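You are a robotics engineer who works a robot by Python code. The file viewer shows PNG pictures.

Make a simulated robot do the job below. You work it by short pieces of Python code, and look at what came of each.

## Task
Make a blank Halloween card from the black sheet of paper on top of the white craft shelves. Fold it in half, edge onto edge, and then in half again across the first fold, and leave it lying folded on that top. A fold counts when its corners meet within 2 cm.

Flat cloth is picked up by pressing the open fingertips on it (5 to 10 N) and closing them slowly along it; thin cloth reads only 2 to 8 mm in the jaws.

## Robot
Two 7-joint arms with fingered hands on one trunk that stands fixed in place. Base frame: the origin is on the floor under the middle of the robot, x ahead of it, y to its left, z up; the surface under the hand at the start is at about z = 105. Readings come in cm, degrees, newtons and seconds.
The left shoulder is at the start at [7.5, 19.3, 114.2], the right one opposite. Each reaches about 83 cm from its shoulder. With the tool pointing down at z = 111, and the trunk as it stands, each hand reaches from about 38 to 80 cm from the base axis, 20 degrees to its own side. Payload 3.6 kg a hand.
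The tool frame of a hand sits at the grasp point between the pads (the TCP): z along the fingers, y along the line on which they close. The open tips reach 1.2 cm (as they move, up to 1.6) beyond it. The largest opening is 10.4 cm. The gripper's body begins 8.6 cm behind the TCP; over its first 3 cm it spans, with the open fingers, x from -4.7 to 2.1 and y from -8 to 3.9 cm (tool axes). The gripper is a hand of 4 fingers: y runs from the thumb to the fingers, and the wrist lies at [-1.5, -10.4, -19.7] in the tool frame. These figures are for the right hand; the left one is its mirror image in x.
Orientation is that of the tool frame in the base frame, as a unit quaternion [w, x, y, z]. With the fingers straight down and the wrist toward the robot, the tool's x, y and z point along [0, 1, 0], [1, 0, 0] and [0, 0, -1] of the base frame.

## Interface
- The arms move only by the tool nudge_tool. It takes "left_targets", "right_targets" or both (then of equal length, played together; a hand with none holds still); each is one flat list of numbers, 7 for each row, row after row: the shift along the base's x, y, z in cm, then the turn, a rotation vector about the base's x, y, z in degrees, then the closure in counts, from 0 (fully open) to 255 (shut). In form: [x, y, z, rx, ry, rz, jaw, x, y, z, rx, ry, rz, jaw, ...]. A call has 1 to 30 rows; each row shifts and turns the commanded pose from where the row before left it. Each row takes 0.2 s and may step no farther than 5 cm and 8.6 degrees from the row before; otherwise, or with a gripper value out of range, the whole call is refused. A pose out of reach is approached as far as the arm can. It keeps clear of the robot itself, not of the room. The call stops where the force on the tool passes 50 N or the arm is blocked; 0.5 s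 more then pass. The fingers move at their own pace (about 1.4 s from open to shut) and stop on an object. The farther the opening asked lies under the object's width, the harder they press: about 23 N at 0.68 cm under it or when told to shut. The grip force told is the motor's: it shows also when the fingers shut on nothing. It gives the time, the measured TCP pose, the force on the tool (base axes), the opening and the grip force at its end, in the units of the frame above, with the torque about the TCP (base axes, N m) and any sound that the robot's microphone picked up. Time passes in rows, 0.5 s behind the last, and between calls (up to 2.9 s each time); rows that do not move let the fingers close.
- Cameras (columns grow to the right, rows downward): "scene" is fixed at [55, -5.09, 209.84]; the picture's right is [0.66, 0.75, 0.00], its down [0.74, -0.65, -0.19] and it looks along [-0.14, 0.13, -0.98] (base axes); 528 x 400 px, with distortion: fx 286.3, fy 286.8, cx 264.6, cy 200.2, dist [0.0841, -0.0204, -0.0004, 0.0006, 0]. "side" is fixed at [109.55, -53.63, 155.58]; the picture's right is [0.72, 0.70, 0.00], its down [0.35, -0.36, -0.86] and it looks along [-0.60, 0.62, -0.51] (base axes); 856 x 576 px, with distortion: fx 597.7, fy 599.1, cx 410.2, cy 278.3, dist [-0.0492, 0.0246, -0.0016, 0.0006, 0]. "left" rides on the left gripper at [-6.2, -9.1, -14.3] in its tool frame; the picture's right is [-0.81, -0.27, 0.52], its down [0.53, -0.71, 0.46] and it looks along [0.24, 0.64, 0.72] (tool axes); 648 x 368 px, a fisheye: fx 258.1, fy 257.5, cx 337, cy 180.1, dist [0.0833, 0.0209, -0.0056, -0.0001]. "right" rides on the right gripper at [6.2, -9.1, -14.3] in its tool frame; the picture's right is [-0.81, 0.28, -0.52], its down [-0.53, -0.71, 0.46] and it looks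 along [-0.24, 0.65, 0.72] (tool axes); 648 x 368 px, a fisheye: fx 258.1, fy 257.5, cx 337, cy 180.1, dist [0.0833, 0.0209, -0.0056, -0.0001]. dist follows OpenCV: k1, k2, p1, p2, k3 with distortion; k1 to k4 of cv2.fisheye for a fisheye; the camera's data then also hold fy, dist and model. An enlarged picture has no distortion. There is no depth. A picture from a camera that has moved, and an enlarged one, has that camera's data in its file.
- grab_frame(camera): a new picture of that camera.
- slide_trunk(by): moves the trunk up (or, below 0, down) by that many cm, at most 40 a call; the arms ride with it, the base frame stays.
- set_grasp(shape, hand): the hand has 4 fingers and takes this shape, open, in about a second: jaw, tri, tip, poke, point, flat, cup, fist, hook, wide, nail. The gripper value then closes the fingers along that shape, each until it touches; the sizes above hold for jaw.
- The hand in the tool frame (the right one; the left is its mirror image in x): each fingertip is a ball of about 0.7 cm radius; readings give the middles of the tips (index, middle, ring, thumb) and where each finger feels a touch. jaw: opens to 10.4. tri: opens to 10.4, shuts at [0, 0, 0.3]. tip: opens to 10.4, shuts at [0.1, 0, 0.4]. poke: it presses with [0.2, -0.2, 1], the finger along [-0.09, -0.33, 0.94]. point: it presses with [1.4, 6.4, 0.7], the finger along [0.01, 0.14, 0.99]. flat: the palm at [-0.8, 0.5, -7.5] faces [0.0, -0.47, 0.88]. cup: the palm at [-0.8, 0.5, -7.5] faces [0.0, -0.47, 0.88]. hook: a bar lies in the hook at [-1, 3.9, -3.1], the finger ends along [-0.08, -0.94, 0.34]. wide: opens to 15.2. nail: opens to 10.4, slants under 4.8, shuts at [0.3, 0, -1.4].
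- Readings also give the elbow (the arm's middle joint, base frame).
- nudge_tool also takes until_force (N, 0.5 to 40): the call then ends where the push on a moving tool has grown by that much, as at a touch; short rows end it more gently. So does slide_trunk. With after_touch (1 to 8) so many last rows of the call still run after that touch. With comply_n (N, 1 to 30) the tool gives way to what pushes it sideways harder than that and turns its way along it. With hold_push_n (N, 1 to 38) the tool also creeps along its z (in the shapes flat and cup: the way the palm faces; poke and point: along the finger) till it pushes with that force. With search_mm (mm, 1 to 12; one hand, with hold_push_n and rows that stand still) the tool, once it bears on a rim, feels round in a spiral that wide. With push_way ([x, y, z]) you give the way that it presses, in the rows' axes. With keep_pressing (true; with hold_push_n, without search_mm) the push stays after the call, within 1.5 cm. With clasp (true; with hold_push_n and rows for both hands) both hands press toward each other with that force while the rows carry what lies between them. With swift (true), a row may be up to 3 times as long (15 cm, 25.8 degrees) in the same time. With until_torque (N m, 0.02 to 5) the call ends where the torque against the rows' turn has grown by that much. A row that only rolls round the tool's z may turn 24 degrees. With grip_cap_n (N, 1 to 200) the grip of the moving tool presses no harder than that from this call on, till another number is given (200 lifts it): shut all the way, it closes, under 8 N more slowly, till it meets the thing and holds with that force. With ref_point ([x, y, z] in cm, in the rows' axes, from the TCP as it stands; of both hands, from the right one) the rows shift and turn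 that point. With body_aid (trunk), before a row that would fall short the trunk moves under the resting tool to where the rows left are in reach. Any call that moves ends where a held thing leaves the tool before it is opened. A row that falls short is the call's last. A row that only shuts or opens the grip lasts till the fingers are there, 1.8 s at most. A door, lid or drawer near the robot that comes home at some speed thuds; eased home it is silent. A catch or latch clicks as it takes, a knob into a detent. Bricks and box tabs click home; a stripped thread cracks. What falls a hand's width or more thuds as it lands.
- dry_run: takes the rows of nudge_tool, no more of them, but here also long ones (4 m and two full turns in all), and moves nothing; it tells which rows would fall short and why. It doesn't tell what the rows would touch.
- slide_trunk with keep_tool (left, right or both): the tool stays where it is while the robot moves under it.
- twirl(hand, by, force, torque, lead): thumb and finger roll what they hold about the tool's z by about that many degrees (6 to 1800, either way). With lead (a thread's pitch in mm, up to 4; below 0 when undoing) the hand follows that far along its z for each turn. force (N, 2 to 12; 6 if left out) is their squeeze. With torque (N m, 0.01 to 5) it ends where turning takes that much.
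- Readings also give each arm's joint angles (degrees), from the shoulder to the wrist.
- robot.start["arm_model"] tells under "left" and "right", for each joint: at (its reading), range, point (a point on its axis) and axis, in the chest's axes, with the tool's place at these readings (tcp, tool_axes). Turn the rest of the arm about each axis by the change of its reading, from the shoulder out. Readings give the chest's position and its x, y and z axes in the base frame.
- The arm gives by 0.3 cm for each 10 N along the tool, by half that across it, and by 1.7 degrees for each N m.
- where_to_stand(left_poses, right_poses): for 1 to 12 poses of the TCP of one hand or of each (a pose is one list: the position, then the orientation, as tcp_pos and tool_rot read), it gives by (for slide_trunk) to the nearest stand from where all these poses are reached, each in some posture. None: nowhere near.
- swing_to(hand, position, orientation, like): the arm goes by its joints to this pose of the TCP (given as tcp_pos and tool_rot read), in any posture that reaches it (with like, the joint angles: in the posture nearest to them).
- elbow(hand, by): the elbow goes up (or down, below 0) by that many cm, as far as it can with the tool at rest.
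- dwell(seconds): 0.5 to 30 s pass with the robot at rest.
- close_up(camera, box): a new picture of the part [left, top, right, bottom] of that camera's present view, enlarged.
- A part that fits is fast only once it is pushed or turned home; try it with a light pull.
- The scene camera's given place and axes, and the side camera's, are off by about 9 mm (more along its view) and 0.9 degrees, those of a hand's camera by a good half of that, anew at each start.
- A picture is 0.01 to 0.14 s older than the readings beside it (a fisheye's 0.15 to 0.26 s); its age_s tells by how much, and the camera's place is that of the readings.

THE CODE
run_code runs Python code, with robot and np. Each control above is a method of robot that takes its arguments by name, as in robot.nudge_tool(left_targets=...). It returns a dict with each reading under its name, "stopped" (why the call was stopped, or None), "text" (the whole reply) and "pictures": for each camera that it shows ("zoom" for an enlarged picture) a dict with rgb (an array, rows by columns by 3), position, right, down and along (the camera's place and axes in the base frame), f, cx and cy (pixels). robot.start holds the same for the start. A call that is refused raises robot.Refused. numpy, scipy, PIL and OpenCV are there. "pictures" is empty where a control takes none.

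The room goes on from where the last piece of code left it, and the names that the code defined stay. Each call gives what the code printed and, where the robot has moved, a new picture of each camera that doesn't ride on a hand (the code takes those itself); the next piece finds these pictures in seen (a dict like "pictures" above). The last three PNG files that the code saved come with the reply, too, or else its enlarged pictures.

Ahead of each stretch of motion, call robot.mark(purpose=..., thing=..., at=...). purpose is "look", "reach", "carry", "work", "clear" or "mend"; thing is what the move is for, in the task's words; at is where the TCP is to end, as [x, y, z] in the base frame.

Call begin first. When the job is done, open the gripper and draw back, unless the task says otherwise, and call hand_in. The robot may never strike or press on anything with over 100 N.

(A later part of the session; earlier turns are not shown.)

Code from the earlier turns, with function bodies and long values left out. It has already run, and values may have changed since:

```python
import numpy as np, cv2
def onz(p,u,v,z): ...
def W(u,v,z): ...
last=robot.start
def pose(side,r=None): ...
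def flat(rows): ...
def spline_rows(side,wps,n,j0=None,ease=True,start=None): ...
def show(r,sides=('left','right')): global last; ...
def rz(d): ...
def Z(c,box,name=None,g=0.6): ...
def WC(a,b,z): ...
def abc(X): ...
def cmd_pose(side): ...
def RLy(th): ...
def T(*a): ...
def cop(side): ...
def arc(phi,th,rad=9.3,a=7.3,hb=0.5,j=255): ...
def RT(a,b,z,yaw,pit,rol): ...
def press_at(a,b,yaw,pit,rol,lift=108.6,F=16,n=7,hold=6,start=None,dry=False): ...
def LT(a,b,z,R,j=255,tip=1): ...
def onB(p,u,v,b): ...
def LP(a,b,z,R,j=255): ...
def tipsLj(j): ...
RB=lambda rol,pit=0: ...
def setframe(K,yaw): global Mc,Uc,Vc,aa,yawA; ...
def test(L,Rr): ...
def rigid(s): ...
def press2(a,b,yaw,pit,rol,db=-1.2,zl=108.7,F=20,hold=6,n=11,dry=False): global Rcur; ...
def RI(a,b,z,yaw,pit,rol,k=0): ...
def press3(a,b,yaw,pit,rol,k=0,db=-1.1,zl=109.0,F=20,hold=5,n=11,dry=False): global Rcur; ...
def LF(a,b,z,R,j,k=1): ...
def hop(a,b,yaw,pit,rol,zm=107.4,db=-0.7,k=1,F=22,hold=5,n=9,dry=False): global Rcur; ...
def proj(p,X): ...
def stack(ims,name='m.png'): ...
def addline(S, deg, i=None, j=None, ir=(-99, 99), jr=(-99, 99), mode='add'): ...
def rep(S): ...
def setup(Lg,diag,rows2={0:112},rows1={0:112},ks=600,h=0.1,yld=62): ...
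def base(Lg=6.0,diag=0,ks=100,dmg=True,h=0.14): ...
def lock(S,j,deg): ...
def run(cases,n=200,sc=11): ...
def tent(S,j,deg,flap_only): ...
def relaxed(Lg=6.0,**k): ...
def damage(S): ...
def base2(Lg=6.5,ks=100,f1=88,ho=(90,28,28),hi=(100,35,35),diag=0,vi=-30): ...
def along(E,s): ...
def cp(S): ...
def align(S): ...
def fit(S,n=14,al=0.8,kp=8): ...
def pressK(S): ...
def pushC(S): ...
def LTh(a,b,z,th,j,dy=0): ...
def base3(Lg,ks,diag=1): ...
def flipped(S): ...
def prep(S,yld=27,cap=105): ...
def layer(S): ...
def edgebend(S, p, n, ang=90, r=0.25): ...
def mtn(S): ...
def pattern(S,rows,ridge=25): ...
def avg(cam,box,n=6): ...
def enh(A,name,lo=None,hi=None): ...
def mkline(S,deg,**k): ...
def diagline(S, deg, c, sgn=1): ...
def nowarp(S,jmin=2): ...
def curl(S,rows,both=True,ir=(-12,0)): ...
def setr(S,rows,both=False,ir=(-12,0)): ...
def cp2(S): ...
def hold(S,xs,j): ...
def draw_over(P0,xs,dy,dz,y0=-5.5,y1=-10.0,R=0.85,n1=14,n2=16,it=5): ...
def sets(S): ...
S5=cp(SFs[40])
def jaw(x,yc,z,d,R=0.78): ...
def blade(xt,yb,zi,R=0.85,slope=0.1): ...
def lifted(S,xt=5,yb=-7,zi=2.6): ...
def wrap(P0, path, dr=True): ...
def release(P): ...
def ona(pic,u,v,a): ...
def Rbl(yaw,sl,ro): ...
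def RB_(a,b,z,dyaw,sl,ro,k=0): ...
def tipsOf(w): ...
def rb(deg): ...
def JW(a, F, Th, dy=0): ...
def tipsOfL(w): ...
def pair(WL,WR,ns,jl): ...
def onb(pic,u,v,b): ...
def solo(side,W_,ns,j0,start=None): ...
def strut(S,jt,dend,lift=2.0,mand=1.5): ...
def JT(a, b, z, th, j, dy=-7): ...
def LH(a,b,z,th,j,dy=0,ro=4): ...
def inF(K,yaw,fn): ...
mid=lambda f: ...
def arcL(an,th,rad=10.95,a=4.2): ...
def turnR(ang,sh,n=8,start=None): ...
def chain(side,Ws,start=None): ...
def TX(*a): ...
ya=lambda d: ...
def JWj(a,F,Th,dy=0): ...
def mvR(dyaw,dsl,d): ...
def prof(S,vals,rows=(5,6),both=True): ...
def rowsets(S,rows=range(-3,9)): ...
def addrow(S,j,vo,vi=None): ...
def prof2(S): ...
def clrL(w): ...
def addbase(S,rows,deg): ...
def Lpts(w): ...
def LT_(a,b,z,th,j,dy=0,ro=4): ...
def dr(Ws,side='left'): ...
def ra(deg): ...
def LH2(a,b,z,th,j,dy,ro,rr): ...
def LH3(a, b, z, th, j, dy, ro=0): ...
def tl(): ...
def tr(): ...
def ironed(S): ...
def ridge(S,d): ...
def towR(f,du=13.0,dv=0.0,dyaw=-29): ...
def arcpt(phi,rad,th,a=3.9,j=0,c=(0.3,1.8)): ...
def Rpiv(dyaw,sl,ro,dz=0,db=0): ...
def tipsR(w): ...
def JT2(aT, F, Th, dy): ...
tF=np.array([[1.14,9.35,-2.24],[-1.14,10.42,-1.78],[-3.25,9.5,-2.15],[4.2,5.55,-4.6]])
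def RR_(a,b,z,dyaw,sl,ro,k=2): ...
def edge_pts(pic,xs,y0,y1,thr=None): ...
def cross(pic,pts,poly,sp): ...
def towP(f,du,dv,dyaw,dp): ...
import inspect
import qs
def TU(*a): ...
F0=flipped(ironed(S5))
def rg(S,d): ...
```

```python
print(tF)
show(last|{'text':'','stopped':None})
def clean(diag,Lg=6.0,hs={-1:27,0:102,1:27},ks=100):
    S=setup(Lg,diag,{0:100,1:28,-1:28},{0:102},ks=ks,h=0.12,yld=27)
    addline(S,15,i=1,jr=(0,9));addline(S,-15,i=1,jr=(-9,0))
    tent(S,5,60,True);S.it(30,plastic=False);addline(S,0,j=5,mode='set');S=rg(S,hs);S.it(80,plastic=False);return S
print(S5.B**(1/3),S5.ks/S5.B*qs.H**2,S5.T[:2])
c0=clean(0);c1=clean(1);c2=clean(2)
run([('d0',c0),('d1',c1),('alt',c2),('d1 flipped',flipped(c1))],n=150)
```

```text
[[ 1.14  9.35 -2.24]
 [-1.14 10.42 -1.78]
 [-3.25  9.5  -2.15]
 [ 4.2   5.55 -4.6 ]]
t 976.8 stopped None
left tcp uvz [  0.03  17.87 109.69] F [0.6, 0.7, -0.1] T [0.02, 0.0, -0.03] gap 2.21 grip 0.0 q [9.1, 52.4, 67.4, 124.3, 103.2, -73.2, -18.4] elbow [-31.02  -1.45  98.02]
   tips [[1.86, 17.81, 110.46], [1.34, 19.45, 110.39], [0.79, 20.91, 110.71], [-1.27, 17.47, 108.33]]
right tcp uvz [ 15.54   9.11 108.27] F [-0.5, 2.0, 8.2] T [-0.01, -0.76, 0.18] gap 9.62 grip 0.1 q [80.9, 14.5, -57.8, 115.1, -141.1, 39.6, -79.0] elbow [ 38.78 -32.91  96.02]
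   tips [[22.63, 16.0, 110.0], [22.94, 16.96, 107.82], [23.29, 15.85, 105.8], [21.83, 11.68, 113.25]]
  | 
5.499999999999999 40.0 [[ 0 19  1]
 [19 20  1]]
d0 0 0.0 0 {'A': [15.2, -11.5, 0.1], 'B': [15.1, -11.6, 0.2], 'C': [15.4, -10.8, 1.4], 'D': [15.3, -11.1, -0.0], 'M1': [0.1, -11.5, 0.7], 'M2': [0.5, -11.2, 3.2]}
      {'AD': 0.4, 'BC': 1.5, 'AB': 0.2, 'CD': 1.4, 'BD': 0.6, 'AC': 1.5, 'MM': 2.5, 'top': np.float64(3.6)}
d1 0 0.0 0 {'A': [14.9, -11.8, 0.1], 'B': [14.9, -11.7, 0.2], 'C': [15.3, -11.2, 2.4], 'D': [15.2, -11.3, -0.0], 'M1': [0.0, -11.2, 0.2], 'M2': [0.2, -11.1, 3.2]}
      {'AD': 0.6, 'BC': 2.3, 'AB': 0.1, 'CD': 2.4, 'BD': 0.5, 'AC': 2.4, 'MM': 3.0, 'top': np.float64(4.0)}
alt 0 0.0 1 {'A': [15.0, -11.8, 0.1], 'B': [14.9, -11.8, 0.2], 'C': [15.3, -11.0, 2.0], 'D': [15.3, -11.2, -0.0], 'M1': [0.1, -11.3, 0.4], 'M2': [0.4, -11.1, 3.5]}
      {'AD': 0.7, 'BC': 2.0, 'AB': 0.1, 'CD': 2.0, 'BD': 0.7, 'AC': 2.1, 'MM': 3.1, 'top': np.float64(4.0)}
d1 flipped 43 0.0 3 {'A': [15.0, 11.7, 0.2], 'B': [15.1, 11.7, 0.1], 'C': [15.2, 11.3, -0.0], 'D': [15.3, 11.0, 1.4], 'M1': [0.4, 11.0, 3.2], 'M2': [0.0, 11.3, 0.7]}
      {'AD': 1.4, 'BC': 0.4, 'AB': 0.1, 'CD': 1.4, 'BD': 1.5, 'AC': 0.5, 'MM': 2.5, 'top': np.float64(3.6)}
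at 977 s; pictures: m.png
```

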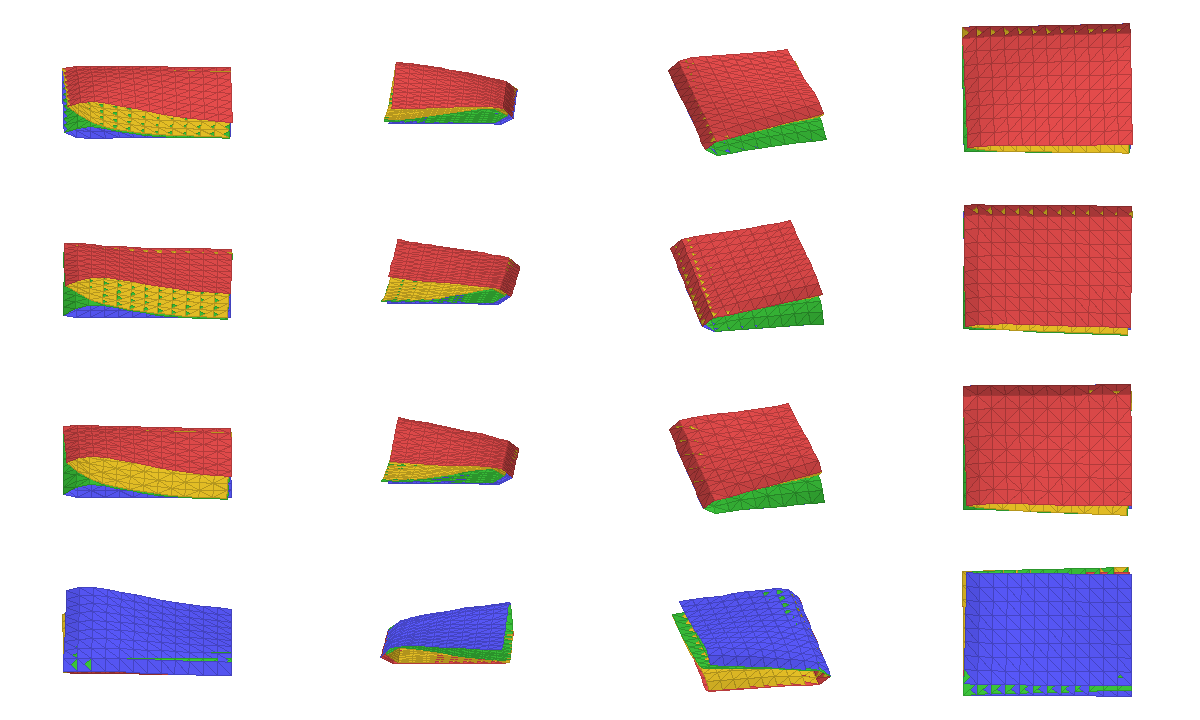

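```python
F1=flipped(c1);F1.it(80,plastic=False)
F2=flipped(c0);F2.it(80,plastic=False)
cs=[]
for nm,F in (('d1',F1),('d0',F2)):
    for d in [{1:27,2:27},{1:27,2:27,-2:27},{-1:75,0:25,1:70},{-1:100,0:27,1:27,2:60},{-1:27,0:27,1:102,2:27}]:
        cs.append((nm+str(d),rg(F,d)))
run(cs,n=100)
```

```text
d1{1: 27, 2: 27} 99 0.01 5 {'A': [15.0, 12.0, 0.2], 'B': [15.1, 11.6, 0.1], 'C': [15.2, 11.1, -0.0], 'D': [15.3, 11.3, 0.8], 'M1': [0.4, 11.6, 2.8], 'M2': [-0.0, 11.1, 0.6]}
      {'AD': 1.0, 'BC': 0.5, 'AB': 0.4, 'CD': 0.8, 'BD': 0.8, 'AC': 0.9, 'MM': 2.3, 'top': np.float64(3.1)}
d1{1: 27, 2: 27, -2: 27} 16 0.0 6 {'A': [15.0, 11.7, 0.2], 'B': [15.1, 11.6, 0.1], 'C': [15.2, 11.2, -0.0], 'D': [15.4, 10.9, 0.6], 'M1': [0.4, 11.3, 2.8], 'M2': [-0.0, 11.2, 0.7]}
      {'AD': 1.0, 'BC': 0.4, 'AB': 0.2, 'CD': 0.7, 'BD': 0.9, 'AC': 0.6, 'MM': 2.1, 'top': np.float64(3.0)}
d1{-1: 75, 0: 25, 1: 70} 99 0.02 11 {'A': [14.9, 11.7, 0.2], 'B': [15.2, 11.4, 0.1], 'C': [15.2, 11.3, -0.0], 'D': [15.6, 10.5, 1.8], 'M1': [0.6, 11.2, 3.4], 'M2': [0.0, 11.2, 0.9]}
      {'AD': 2.1, 'BC': 0.1, 'AB': 0.4, 'CD': 2.0, 'BD': 2.0, 'AC': 0.5, 'MM': 2.6, 'top': np.float64(3.6)}
d1{-1: 100, 0: 27, 1: 27, 2: 60} 35 0.0 13 {'A': [14.8, 11.9, 0.2], 'B': [15.2, 11.2, 0.1], 'C': [15.1, 11.2, -0.0], 'D': [15.7, 10.8, 2.2], 'M1': [0.6, 11.6, 3.3], 'M2': [0.0, 11.0, 0.9]}
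      {'AD': 2.5, 'BC': 0.1, 'AB': 0.8, 'CD': 2.3, 'BD': 2.2, 'AC': 0.8, 'MM': 2.5, 'top': np.float64(3.7)}
d1{-1: 27, 0: 27, 1: 102, 2: 27} 28 0.0 15 {'A': [15.0, 13.1, -0.0], 'B': [15.2, 10.8, 0.1], 'C': [15.2, 10.5, -0.0], 'D': [15.3, 12.3, 0.1], 'M1': [0.4, 12.8, 2.5], 'M2': [0.1, 10.7, 0.6]}
      {'AD': 0.9, 'BC': 0.3, 'AB': 2.3, 'CD': 1.8, 'BD': 1.5, 'AC': 2.6, 'MM': 2.8, 'top': np.float64(2.8)}
d0{1: 27, 2: 27} 23 0.0 16 {'A': [15.3, 11.6, 0.2], 'B': [15.1, 11.4, 0.1], 'C': [15.4, 10.9, -0.0], 'D': [15.3, 11.5, 1.3], 'M1': [0.4, 11.7, 2.5], 'M2': [0.2, 11.2, 0.1]}
      {'AD': 1.1, 'BC': 0.6, 'AB': 0.3, 'CD': 1.4, 'BD': 1.2, 'AC': 0.7, 'MM': 2.5, 'top': np.float64(3.4)}
d0{1: 27, 2: 27, -2: 27} 20 0.0 18 {'A': [15.3, 11.3, 0.2], 'B': [15.2, 11.5, 0.1], 'C': [15.4, 10.9, -0.0], 'D': [15.2, 11.2, 0.7], 'M1': [0.3, 11.5, 2.3], 'M2': [0.2, 11.2, 0.1]}
      {'AD': 0.5, 'BC': 0.6, 'AB': 0.2, 'CD': 0.8, 'BD': 0.7, 'AC': 0.5, 'MM': 2.2, 'top': np.float64(3.0)}
d0{-1: 75, 0: 25, 1: 70} 18 0.0 19 {'A': [14.9, 11.4, 0.2], 'B': [15.1, 11.6, 0.1], 'C': [15.5, 10.9, -0.0], 'D': [15.3, 11.0, 2.9], 'M1': [0.3, 11.2, 3.3], 'M2': [0.3, 11.3, 0.1]}
      {'AD': 2.8, 'BC': 0.8, 'AB': 0.3, 'CD': 2.9, 'BD': 2.9, 'AC': 0.8, 'MM': 3.2, 'top': np.float64(4.1)}
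d0{-1: 100, 0: 27, 1: 27, 2: 60} 30 0.0 21 {'A': [15.3, 11.1, 0.3], 'B': [15.0, 11.6, 0.2], 'C': [15.5, 10.8, -0.0], 'D': [15.1, 11.3, 1.0], 'M1': [0.2, 11.4, 1.9], 'M2': [0.3, 11.3, 0.0]}
      {'AD': 0.8, 'BC': 1.0, 'AB': 0.6, 'CD': 1.2, 'BD': 0.9, 'AC': 0.5, 'MM': 1.9, 'top': np.float64(3.6)}
d0{-1: 27, 0: 27, 1: 102, 2: 27} 36 0.0 23 {'A': [15.3, 12.9, 0.1], 'B': [15.2, 10.8, 0.1], 'C': [15.4, 10.3, -0.0], 'D': [15.4, 12.6, 0.9], 'M1': [0.4, 13.0, 2.4], 'M2': [0.2, 10.7, 0.1]}
      {'AD': 0.9, 'BC': 0.5, 'AB': 2.1, 'CD': 2.5, 'BD': 2.0, 'AC': 2.6, 'MM': 3.3, 'top': np.float64(3.1)}
at 977 s; pictures: m.png
```

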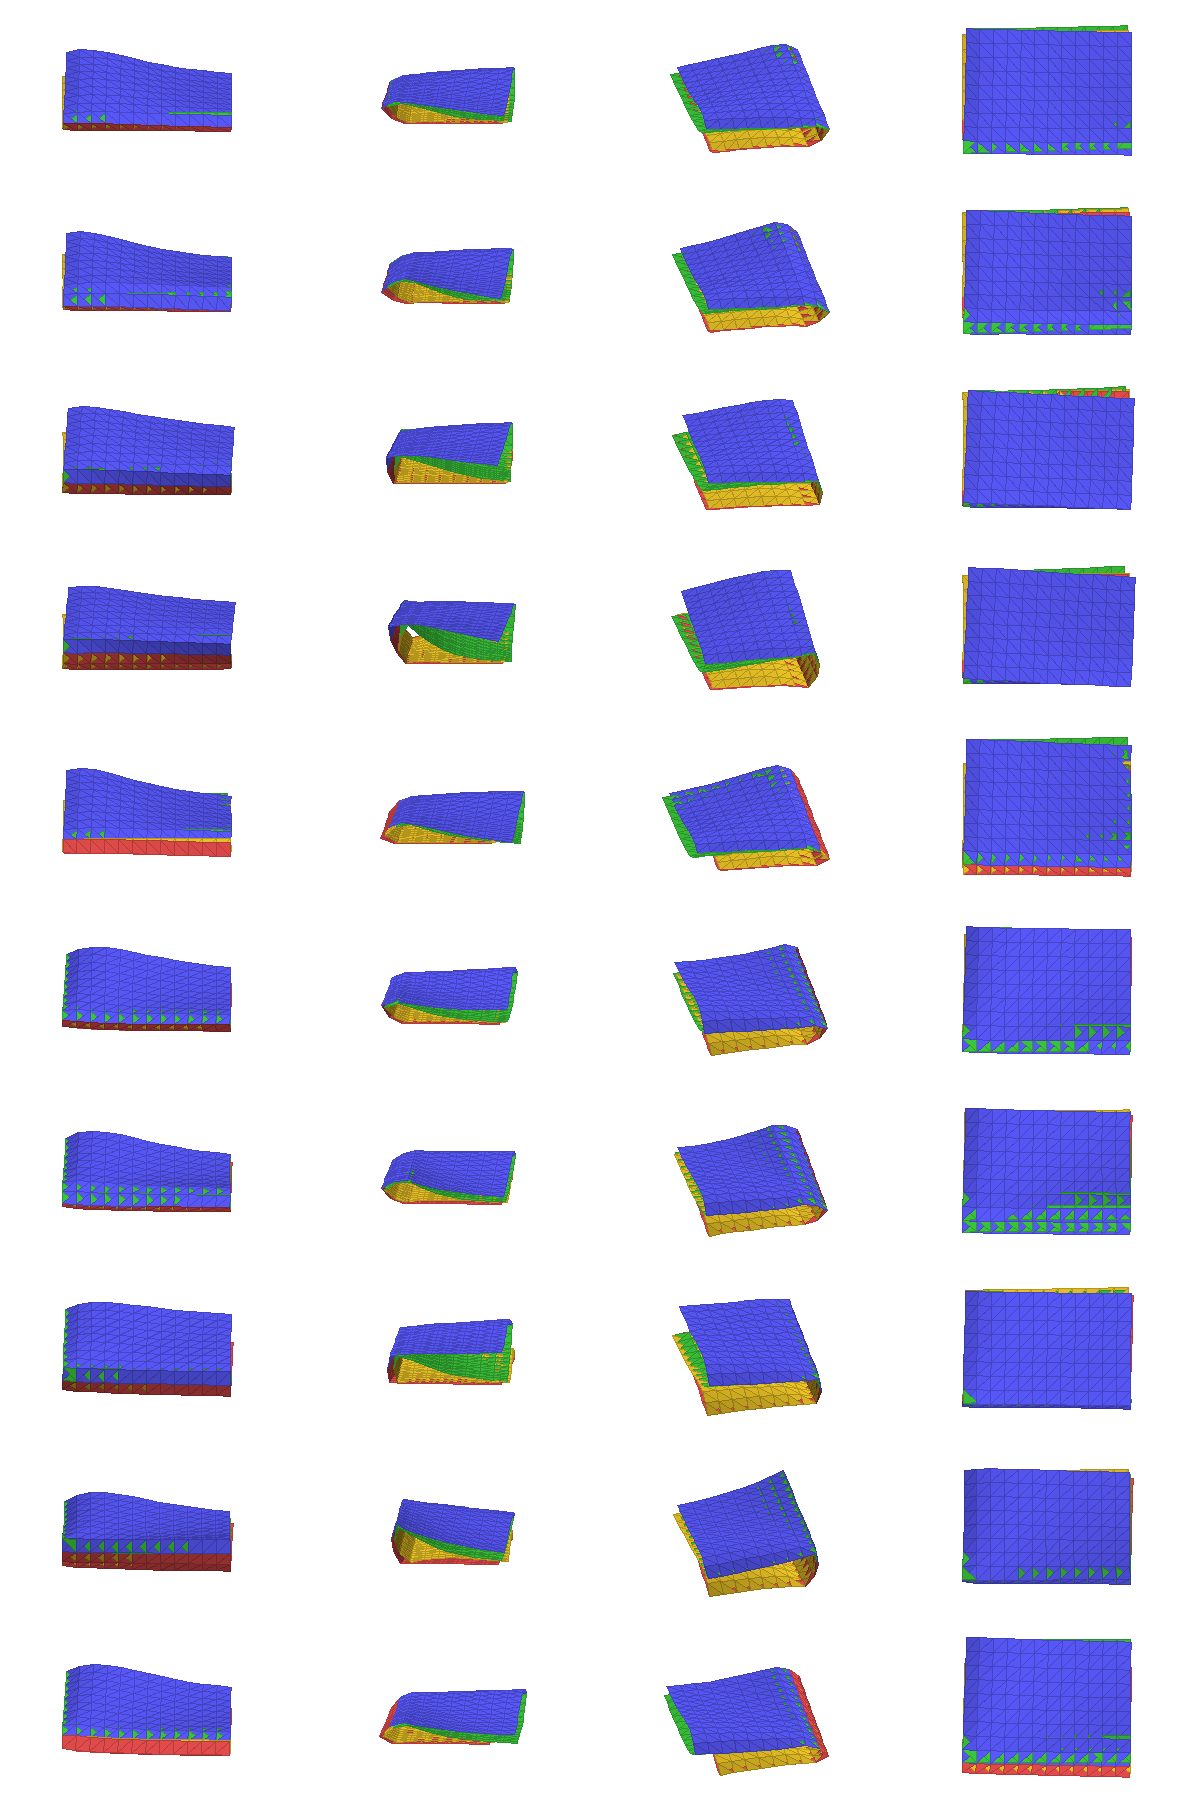

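```python
Kx=W(26.8,4.9,105);setframe(Kx[:2],48.9)
psc=Z('scene',[290,174,335,208],'s1',0.45)
pl=Z('left',[355,135,425,190],'l1',0.4)
pr_=Z('right',[310,130,430,240],'r1',0.4)
print(tr(),tl())
```

```text
[[11.22, 3.86, 110.0], [12.16, 3.52, 107.82], [11.05, 3.21, 105.8], [6.92, 4.78, 113.25]] [[13.6, 24.57, 110.46], [15.26, 25.05, 110.39], [16.73, 25.55, 110.71], [13.35, 27.71, 108.33]]
at 977 s; pictures: s1.png, l1.png, r1.png
```

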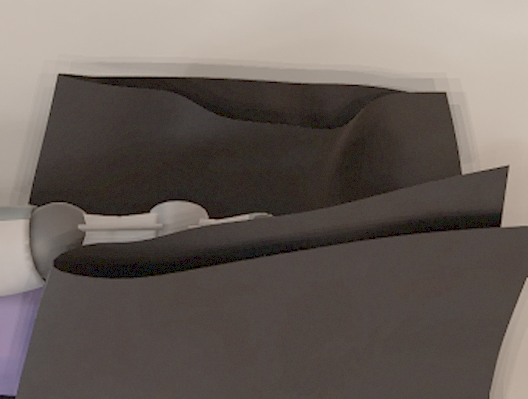

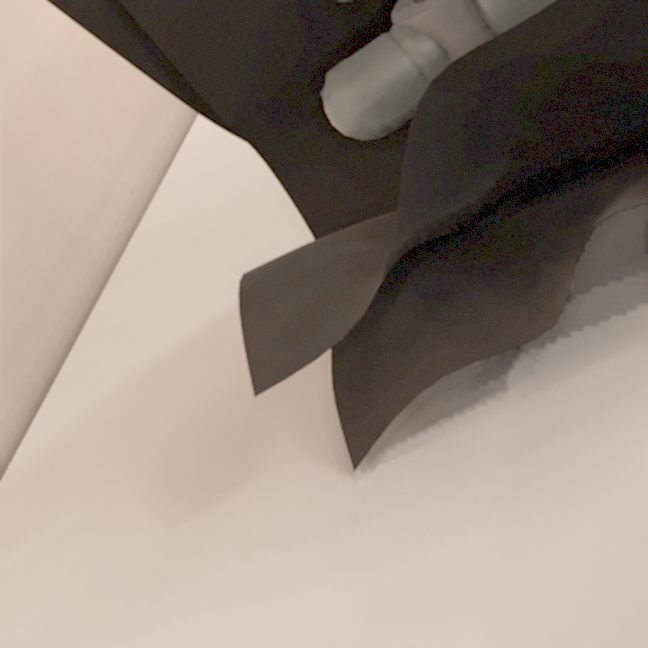

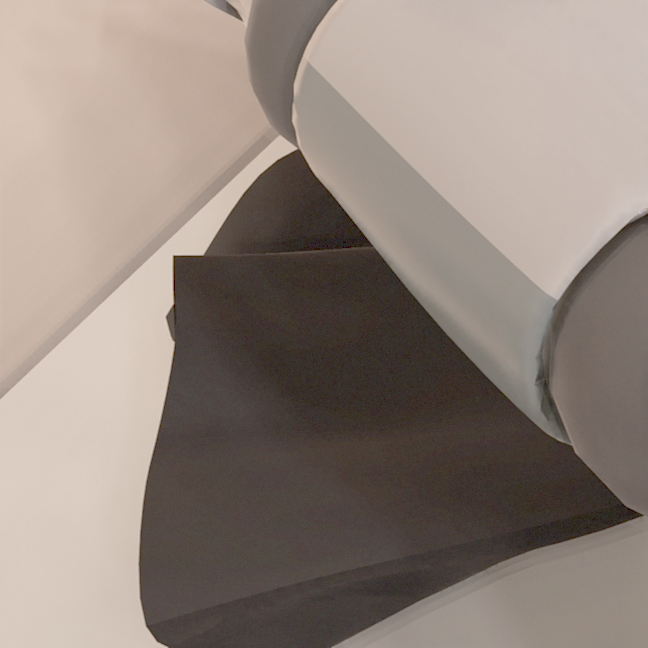

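```python
print('B',T((psc,446,93),(pl,256,396)))
print('hump',T((psc,340,128),(pl,430,88)))
print('foot',T((psc,392,91),(pl,340,340)))
print('M2',T((psc,58,74),(pr_,174,256)))
print('C',abc(onz(pl,355,470,105.1)).round(1))
print('inner far edge top',[ona(pl,243,277,a) for a in (13.5,14.2)])
print('outer edge',[onb(pl,u,v,11.2) for u,v in ((355,470),(430,385),(520,347),(560,320),(595,225),(645,205))])
tFL=np.array([[-1.14,9.35,-2.24],[1.14,10.42,-1.78],[3.18,9.44,-2.12],[-4.2,5.55,-4.6]])
def LFl(a,b,z,th,dy=0,ro=0,k=1):
    R=rb(ro)@rz(dy)@RLy(th);return (WC(a,b,105+z)-R@tFL[k],R,0)
def tipsFL(w): return abc(tFL@w[1].T+w[0]).round(1).tolist()
for a in (5.5,9.5,13.5):
    w=LFl(a,7.7,0.8,71);print(a,tipsFL(w),Lpts(w),clrL(w),dr([LFl(a,9,5.5,76),w]))
```

```text
B ([14.0, 10.7, 106.4], [0.09, 0.09])
hump ([10.1, 9.1, 108.6], [0.19, 0.19])
foot ([12.4, 10.8, 106.5], [0.03, 0.03])
M2 ([1.4, 8.8, 112.1], [1.09, 1.09])
C [ 13.   11.7 105.1]
inner far edge top [[13.5, 9.3, 107.6], [14.2, 7.0, 107.0]]
outer edge [[13.1, 11.2, 104.9], [11.6, 11.2, 105.5], [10.3, 11.2, 105.4], [9.7, 11.2, 105.5], [8.7, 11.2, 106.4], [8.0, 11.2, 106.3]]
5.5 [[3.2, 8.9, 105.9], [5.5, 7.7, 105.8], [7.5, 8.7, 105.8], [0.2, 13.2, 106.9]] {'cam': [-1.8, 30.2, 111.3], 'wrist': [5.9, 33.2, 116.0]} {'wrist': 9.8, 'body1': 13.5, 'body2': 13.5, 'pip': 12.8, 'body3': 13.2} every row is in reach
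9.5 [[7.2, 8.9, 105.9], [9.5, 7.7, 105.8], [11.5, 8.7, 105.8], [4.2, 13.2, 106.9]] {'cam': [2.2, 30.2, 111.3], 'wrist': [9.9, 33.2, 116.0]} {'wrist': 13.8, 'body1': 17.5, 'body2': 17.5, 'pip': 16.8, 'body3': 17.2} every row is in reach
13.5 [[11.2, 8.9, 105.9], [13.5, 7.7, 105.8], [15.5, 8.7, 105.8], [8.2, 13.2, 106.9]] {'cam': [6.2, 30.2, 111.3], 'wrist': [13.9, 33.2, 116.0]} {'wrist': 17.8, 'body1': 21.5, 'body2': 21.5, 'pip': 20.8, 'body3': 21.2} every row is in reach
at 977 s; pictures: scene, side
```

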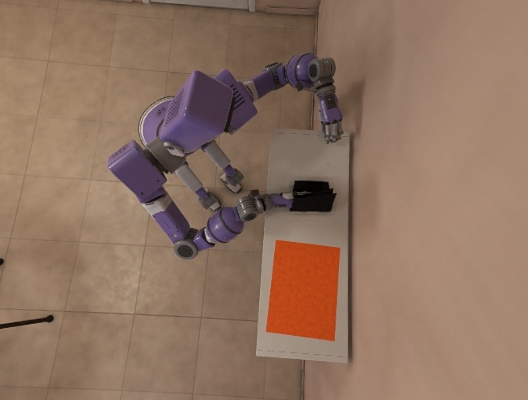

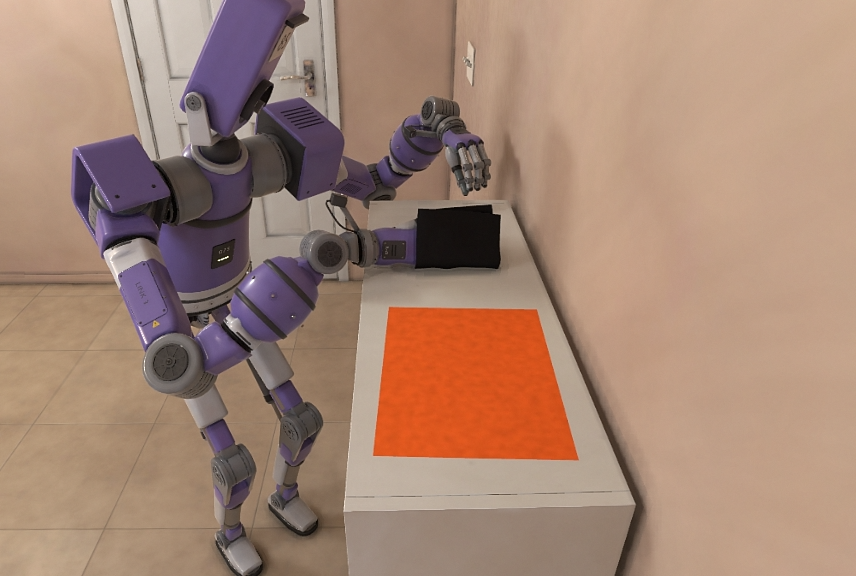

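```python
w1=LFl(8,12,6.6,71);w2=LFl(8,6.5,5.1,72)
robot.mark(purpose='mend',thing='black sheet: smooth the humped edge flat',at=w2[0].round(1).tolist())
r=robot.set_grasp(shape='flat',hand='left');show(r,('left',));print(r['left_fingertips'])
rows=spline_rows('left',[w1,w2],10,j0=0,start=cmd_pose('left'))
d=robot.dry_run(left_targets=flat(rows));print(d['text'].split('\n')[0][:200])
if d['text'].startswith('every'):
    r=robot.nudge_tool(left_targets=flat(rows));show(r);print(tl(),tr())
psc=Z('scene',[280,165,350,218],'s1',0.5)
pl=Z('left',[280,120,480,270],'l1',0.5)
pr_=Z('right',[280,110,440,240],'r1',0.5)
```

```text
t 977.7 stopped None
left tcp uvz [ -0.01  17.81 109.77] F [-0.4, -0.2, 0.7] T [-0.01, 0.03, 0.0] gap 9.57 grip 0.0 q [9.1, 52.4, 67.4, 124.3, 103.2, -73.2, -18.4] elbow [-31.02  -1.45  98.02]
   tips [[6.5, 18.55, 116.64], [6.84, 21.01, 116.68], [5.34, 22.76, 116.55], [3.02, 13.91, 116.49]]
  | right_still pressing with: 8
  | chest position: [5.75, 0.04, 115.29]
[[-1.1, 9.23, -1.94], [1.17, 10.08, -1.39], [3.27, 9.22, -1.83], [-4.59, 5.34, -4.47]]
every row is in reach
t 980.2 stopped None
left tcp uvz [ 10.82  11.51 105.2 ] F [-0.4, -0.3, -0.6] T [0.01, -0.02, 0.04] gap 0.0 grip 0.0 q [7.8, 76.4, 44.4, 129.2, 102.2, -60.6, -9.4] elbow [-30.17   5.13 108.49]
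   tips [[19.3, 10.58, 110.39], [20.35, 12.89, 110.24], [19.26, 15.08, 110.47], [14.93, 7.49, 111.4]]
right tcp uvz [ 15.57   9.14 108.18] F [-0.6, -0.4, 8.7] T [-0.04, -0.88, 0.03] gap 9.62 grip 0.2 q [80.8, 14.5, -57.7, 115.3, -141.5, 39.8, -78.9] elbow [ 38.78 -32.91  96.02]
   tips [[22.67, 16.01, 109.95], [22.99, 16.97, 107.76], [23.28, 15.93, 105.61], [21.85, 11.68, 113.18]]
  | right_still pressing with: 8
  | left joints allow a turn about the tool's z of: [180.0, -40.0]
  | chest position: [5.72, 0.05, 115.33]
[[5.89, 7.34, 110.39], [8.17, 6.22, 110.24], [10.39, 7.25, 110.47], [2.92, 11.79, 111.4]] [[11.22, 3.82, 109.95], [12.17, 3.47, 107.76], [11.12, 3.21, 105.61], [6.92, 4.75, 113.18]]
at 980 s; pictures: scene, side, s1.png, l1.png, r1.png
```

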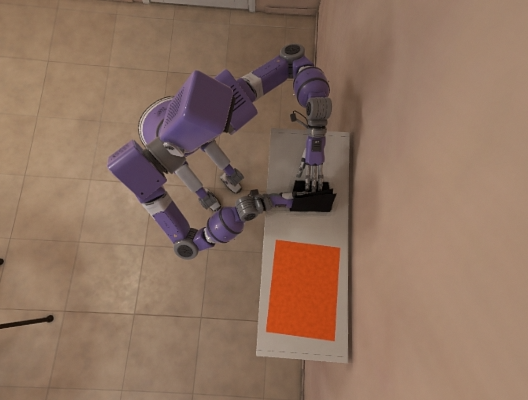

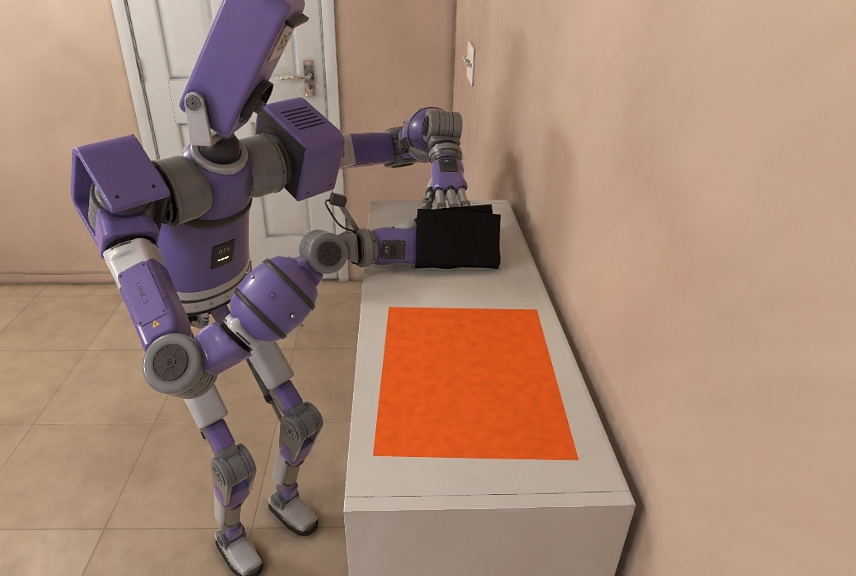

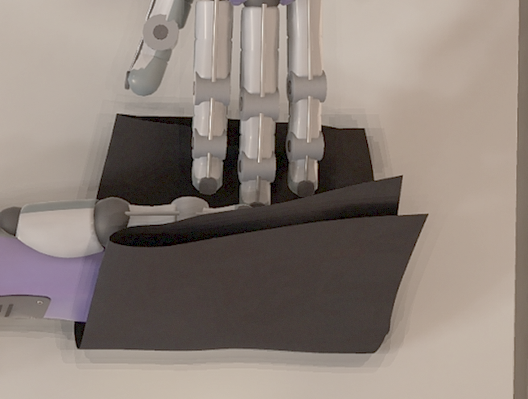

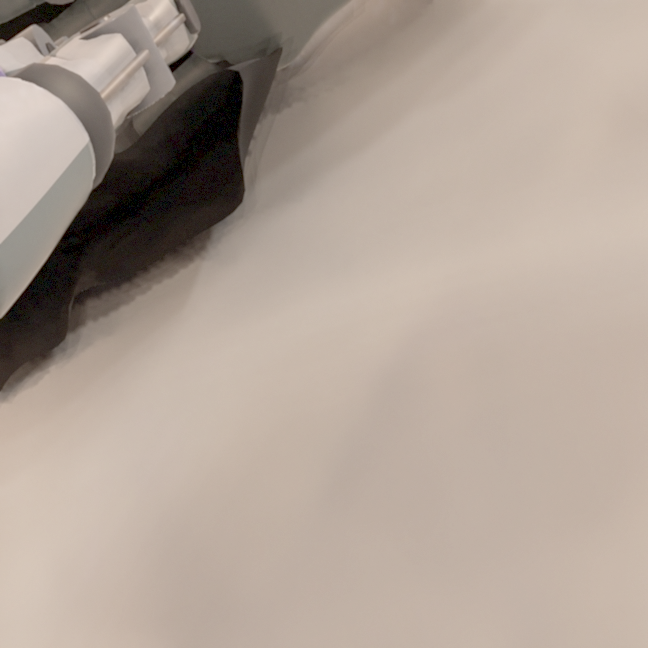

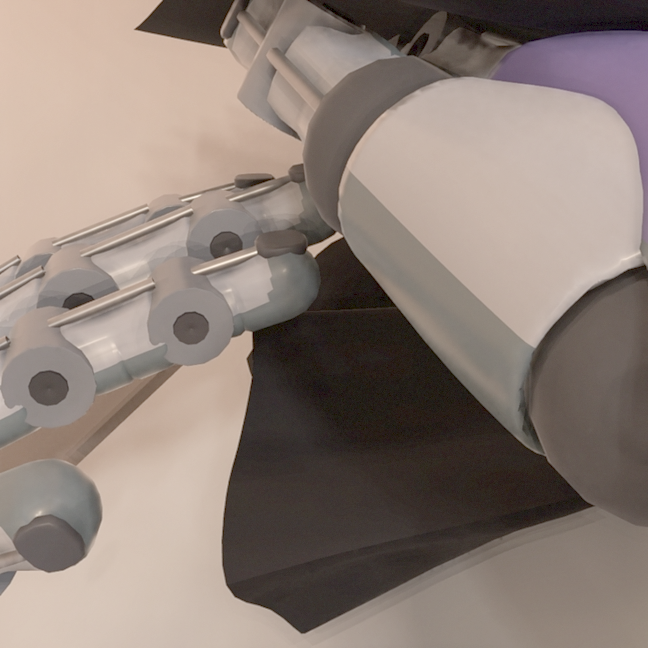

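```python
Ws=[LFl(8,6.8,3.4,72),LFl(8,7.5,2.0,71.5),LFl(8,7.9,0.85,71)]
robot.mark(purpose='mend',thing='black sheet: smooth the humped edge flat',at=Ws[-1][0].round(1).tolist())
rows=spline_rows('left',Ws,7,j0=0,start=cmd_pose('left'))
print(dr(Ws))
r=robot.nudge_tool(left_targets=flat(rows),until_force=12);show(r,('left',))
r=robot.nudge_tool(left_targets=[0,0,0,0,0,0,0]*4,hold_push_n=14,push_way=[0,0,-1],keep_pressing=True);show(r);print(tl(),tr(),abc(cop('left')).round(1))
psc=Z('scene',[280,165,350,218],'s1',0.5)
pl=Z('left',[200,70,380,205],'l1',0.5)
pr_=Z('right',[280,110,440,240],'r1',0.5)
```

```text
every row is in reach
t 982.6 stopped None
left tcp uvz [  9.4   11.23 100.75] F [-0.6, 0.4, 1.3] T [-0.06, -0.05, 0.03] gap 0.0 grip 0.1 q [2.6, 67.3, 44.6, 132.0, 97.5, -59.8, -14.4] elbow [-31.4    2.49 104.48]
   tips [[17.76, 10.45, 106.27], [18.79, 12.68, 106.01], [17.68, 14.85, 106.22], [13.27, 7.26, 107.05]]
  | right_still pressing with: 8
  | left joints allow a turn about the tool's z of: [180.0, -30.0]
  | chest position: [5.73, 0.06, 115.34]
t 983.9 stopped None
left tcp uvz [  9.52  11.33 100.  ] F [-1.3, 0.9, 6.5] T [-0.37, -0.62, 0.09] gap 0.0 grip 0.1 q [2.0, 65.2, 43.6, 132.0, 96.8, -58.5, -16.8] elbow [-31.54   1.7  103.  ]
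   tips [[17.76, 10.31, 105.79], [18.84, 12.62, 105.81], [17.73, 14.85, 105.89], [13.24, 7.31, 106.36]]
right tcp uvz [ 15.62   9.15 108.21] F [-0.8, 0.8, 7.9] T [-0.01, -0.81, 0.03] gap 9.62 grip 0.0 q [81.0, 14.6, -57.7, 115.1, -141.2, 39.7, -79.0] elbow [ 38.5  -32.98  96.19]
   tips [[22.73, 16.01, 109.97], [23.05, 16.96, 107.78], [23.38, 15.93, 105.63], [21.91, 11.69, 113.21]]
  | left_mean force: [-0.18, 1.02, 4.19]
  | left_still pressing with: 14
  | right_mean force: [-0.84, 0.24, 8.47]
  | right_still pressing with: 8
  | left joints allow a turn about the tool's z of: [180.0, -30.0]
  | chest position: [5.69, 0.04, 115.34]
[[5.66, 8.89, 105.79], [7.94, 7.74, 105.81], [10.2, 8.79, 105.89], [2.78, 13.49, 106.36]] [[11.22, 3.76, 109.97], [12.16, 3.41, 107.78], [11.12, 3.11, 105.63], [6.92, 4.7, 113.21]] [  8.8   7.4 105. ]
at 984 s; pictures: scene, side, s1.png, l1.png, r1.png
```

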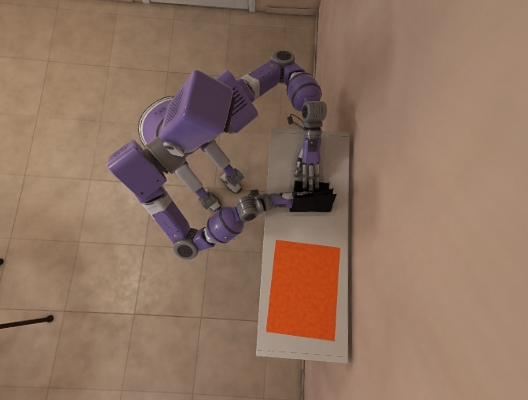

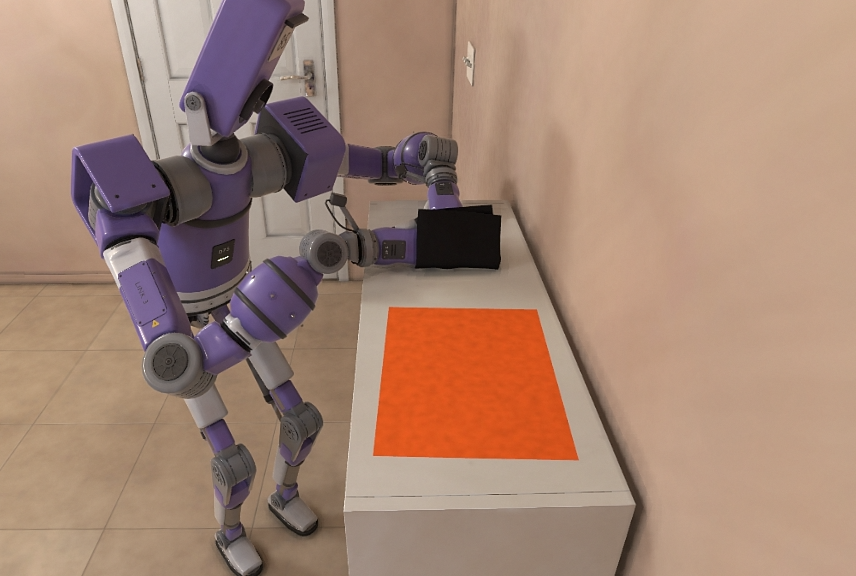

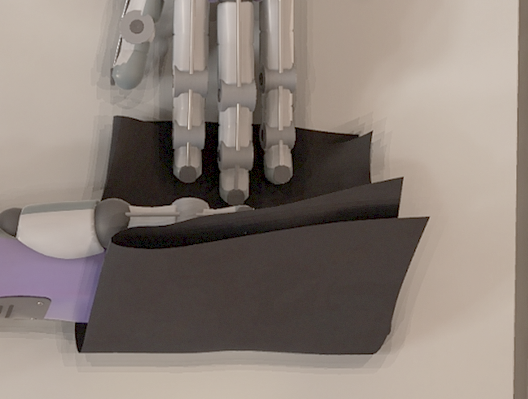

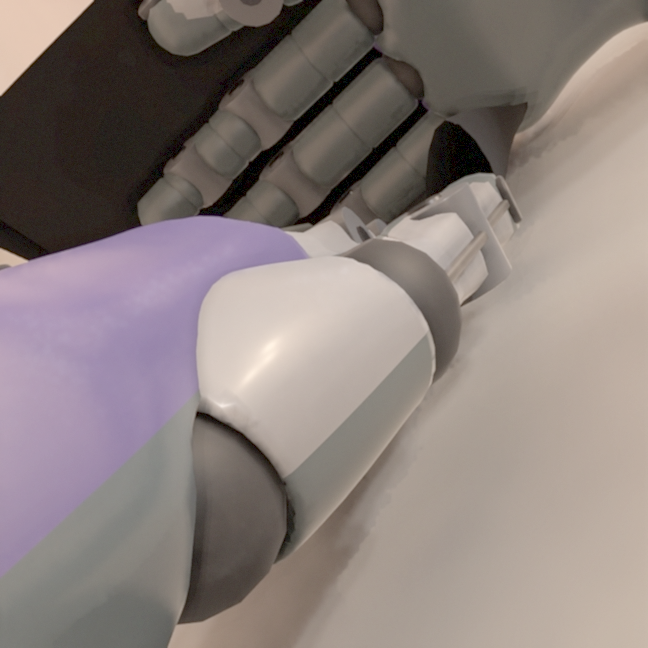

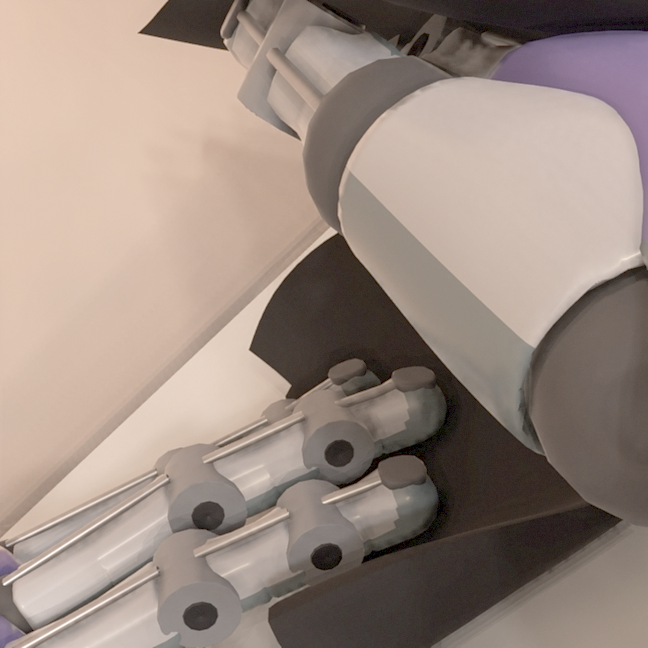

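```python
print('B',T((psc,373,131),(pr_,249,349)))
print('M2',T((psc,113,116),(pr_,270,607)))
print('C',abc(onz(psc,359,134,105.2)).round(1))
print('far edge',[ona(pr_,u,v,14.3) for u,v in ((249,349),(262,315),(290,268),(332,237))])
psc=Z('scene',[300,175,335,201],'s1',0.4)
pr_=Z('right',[200,150,400,300],'r1',0.5)
```

```text
B ([14.5, 10.6, 106.3], [0.01, 0.01])
M2 ([1.7, 10.8, 108.2], [0.08, 0.08])
C [ 14.1  10.7 105.2]
far edge [[14.3, 10.5, 106.4], [14.3, 9.6, 106.9], [14.3, 8.2, 107.3], [14.3, 6.8, 107.1]]
at 984 s; pictures: s1.png, r1.png
```

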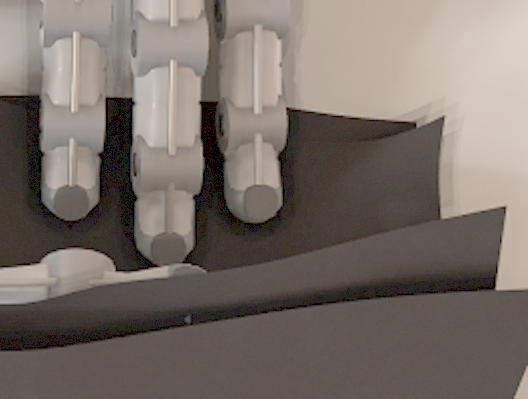

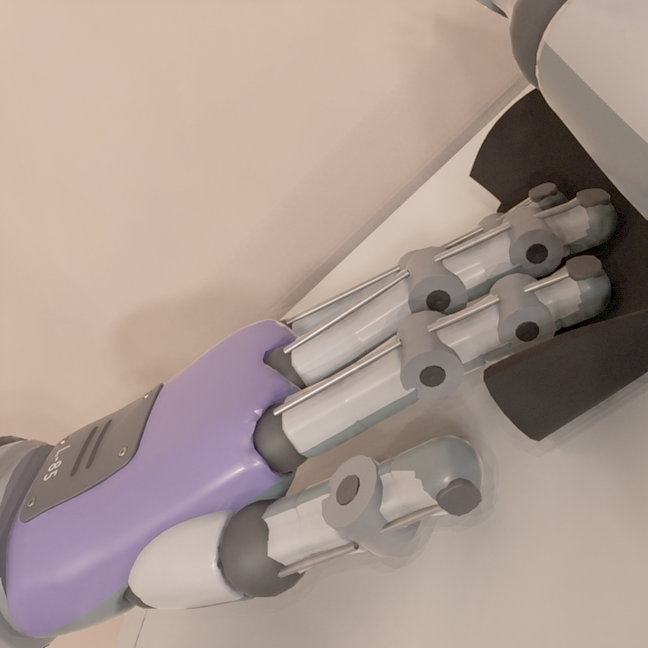

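```python
tFL=np.array(last['left_fingertips']);print(tFL)
tFL=np.array([[-1.1,9.23,-1.94],[1.17,10.08,-1.39],[3.27,9.22,-1.83],[-4.59,5.34,-4.47]])
def lhop(a,b,th=71,zm=4.0,db=-0.6,da=0,F=14,n=10,dy=0,ro=0,hold=4,go=True):
    pc,Rc=cmd_pose('left');p,R=pose('left');cur=np.array(tl()[1])
    Ws=[(p+[0,0,1.8],Rc,0),LFl(0.6*cur[0]+0.4*(a+da),0.6*cur[1]+0.4*(b+db),zm+0.2,th,dy,ro),LFl(a+da,b+db,zm-0.4,th,dy,ro),LFl(a+0.3*da,b+0.3*db,1.9,th,dy,ro),LFl(a,b,0.55,th,dy,ro)]
    rows=spline_rows('left',Ws,n,j0=0,start=(pc,Rc))
    d=robot.dry_run(left_targets=flat(rows));t=d['text'].split('\n')[0][:200];print(t)
    if not(go and t.startswith('every')): return
    robot.mark(purpose='mend',thing='black sheet: smooth it flat',at=Ws[-1][0].round(1).tolist())
    r=robot.nudge_tool(left_targets=flat(rows));print(r['stopped'],r['left_contact_force'])
    r=robot.nudge_tool(left_targets=[0,0,0,0,0,0,0]*hold,hold_push_n=F,push_way=[0,0,-1],keep_pressing=True);show(r);print(tl(),tr(),abc(cop('left')).round(1))
lhop(12.3,6.9,th=70,zm=4.0,db=-0.6,da=-0.3)
psc=Z('scene',[280,165,350,218],'s1',0.5)
pl=Z('left',[200,70,380,205],'l1',0.5)
pr_=Z('right',[280,110,440,240],'r1',0.5)
```

```text
[[-1.22  9.71 -2.57]
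 [ 1.06 10.79 -2.18]
 [ 3.32  9.83 -2.61]
 [-4.09  5.6  -4.73]]
every row is in reach
None [0.1, -0.4, 1.3]
t 988.5 stopped None
left tcp uvz [ 10.54  15.7  100.16] F [-1.3, 0.2, 6.1] T [-0.38, -0.49, 0.04] gap 0.0 grip 0.0 q [5.3, 73.2, 37.1, 121.6, 102.8, -54.0, -22.8] elbow [-30.71   4.23 106.72]
   tips [[18.85, 14.77, 106.0], [19.94, 17.1, 105.85], [18.77, 19.19, 105.84], [14.32, 11.73, 106.52]]
right tcp uvz [ 15.6    9.13 108.18] F [0.6, 0.3, 8.3] T [-0.04, -0.84, 0.03] gap 9.62 grip 0.0 q [80.9, 14.5, -57.7, 115.2, -141.3, 39.8, -78.9] elbow [ 38.65 -32.82  96.09]
   tips [[22.71, 15.99, 109.94], [23.04, 16.95, 107.75], [23.42, 15.86, 105.63], [21.89, 11.67, 113.18]]
  | left_mean force: [-0.97, 0.61, 3.79]
  | left_still pressing with: 14
  | right_mean force: [0.34, 0.53, 7.88]
  | right_still pressing with: 8
  | left joints allow a turn about the tool's z of: [170.0, -190.0]
  | chest position: [5.69, 0.04, 115.34]
[[10.09, 7.67, 106.0], [12.39, 6.51, 105.85], [14.51, 7.63, 105.84], [7.17, 12.29, 106.52]] [[11.2, 3.77, 109.94], [12.15, 3.42, 107.75], [11.05, 3.07, 105.63], [6.91, 4.72, 113.18]] [ 11.3   6.7 105. ]
at 989 s; pictures: scene, side, s1.png, l1.png, r1.png
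```

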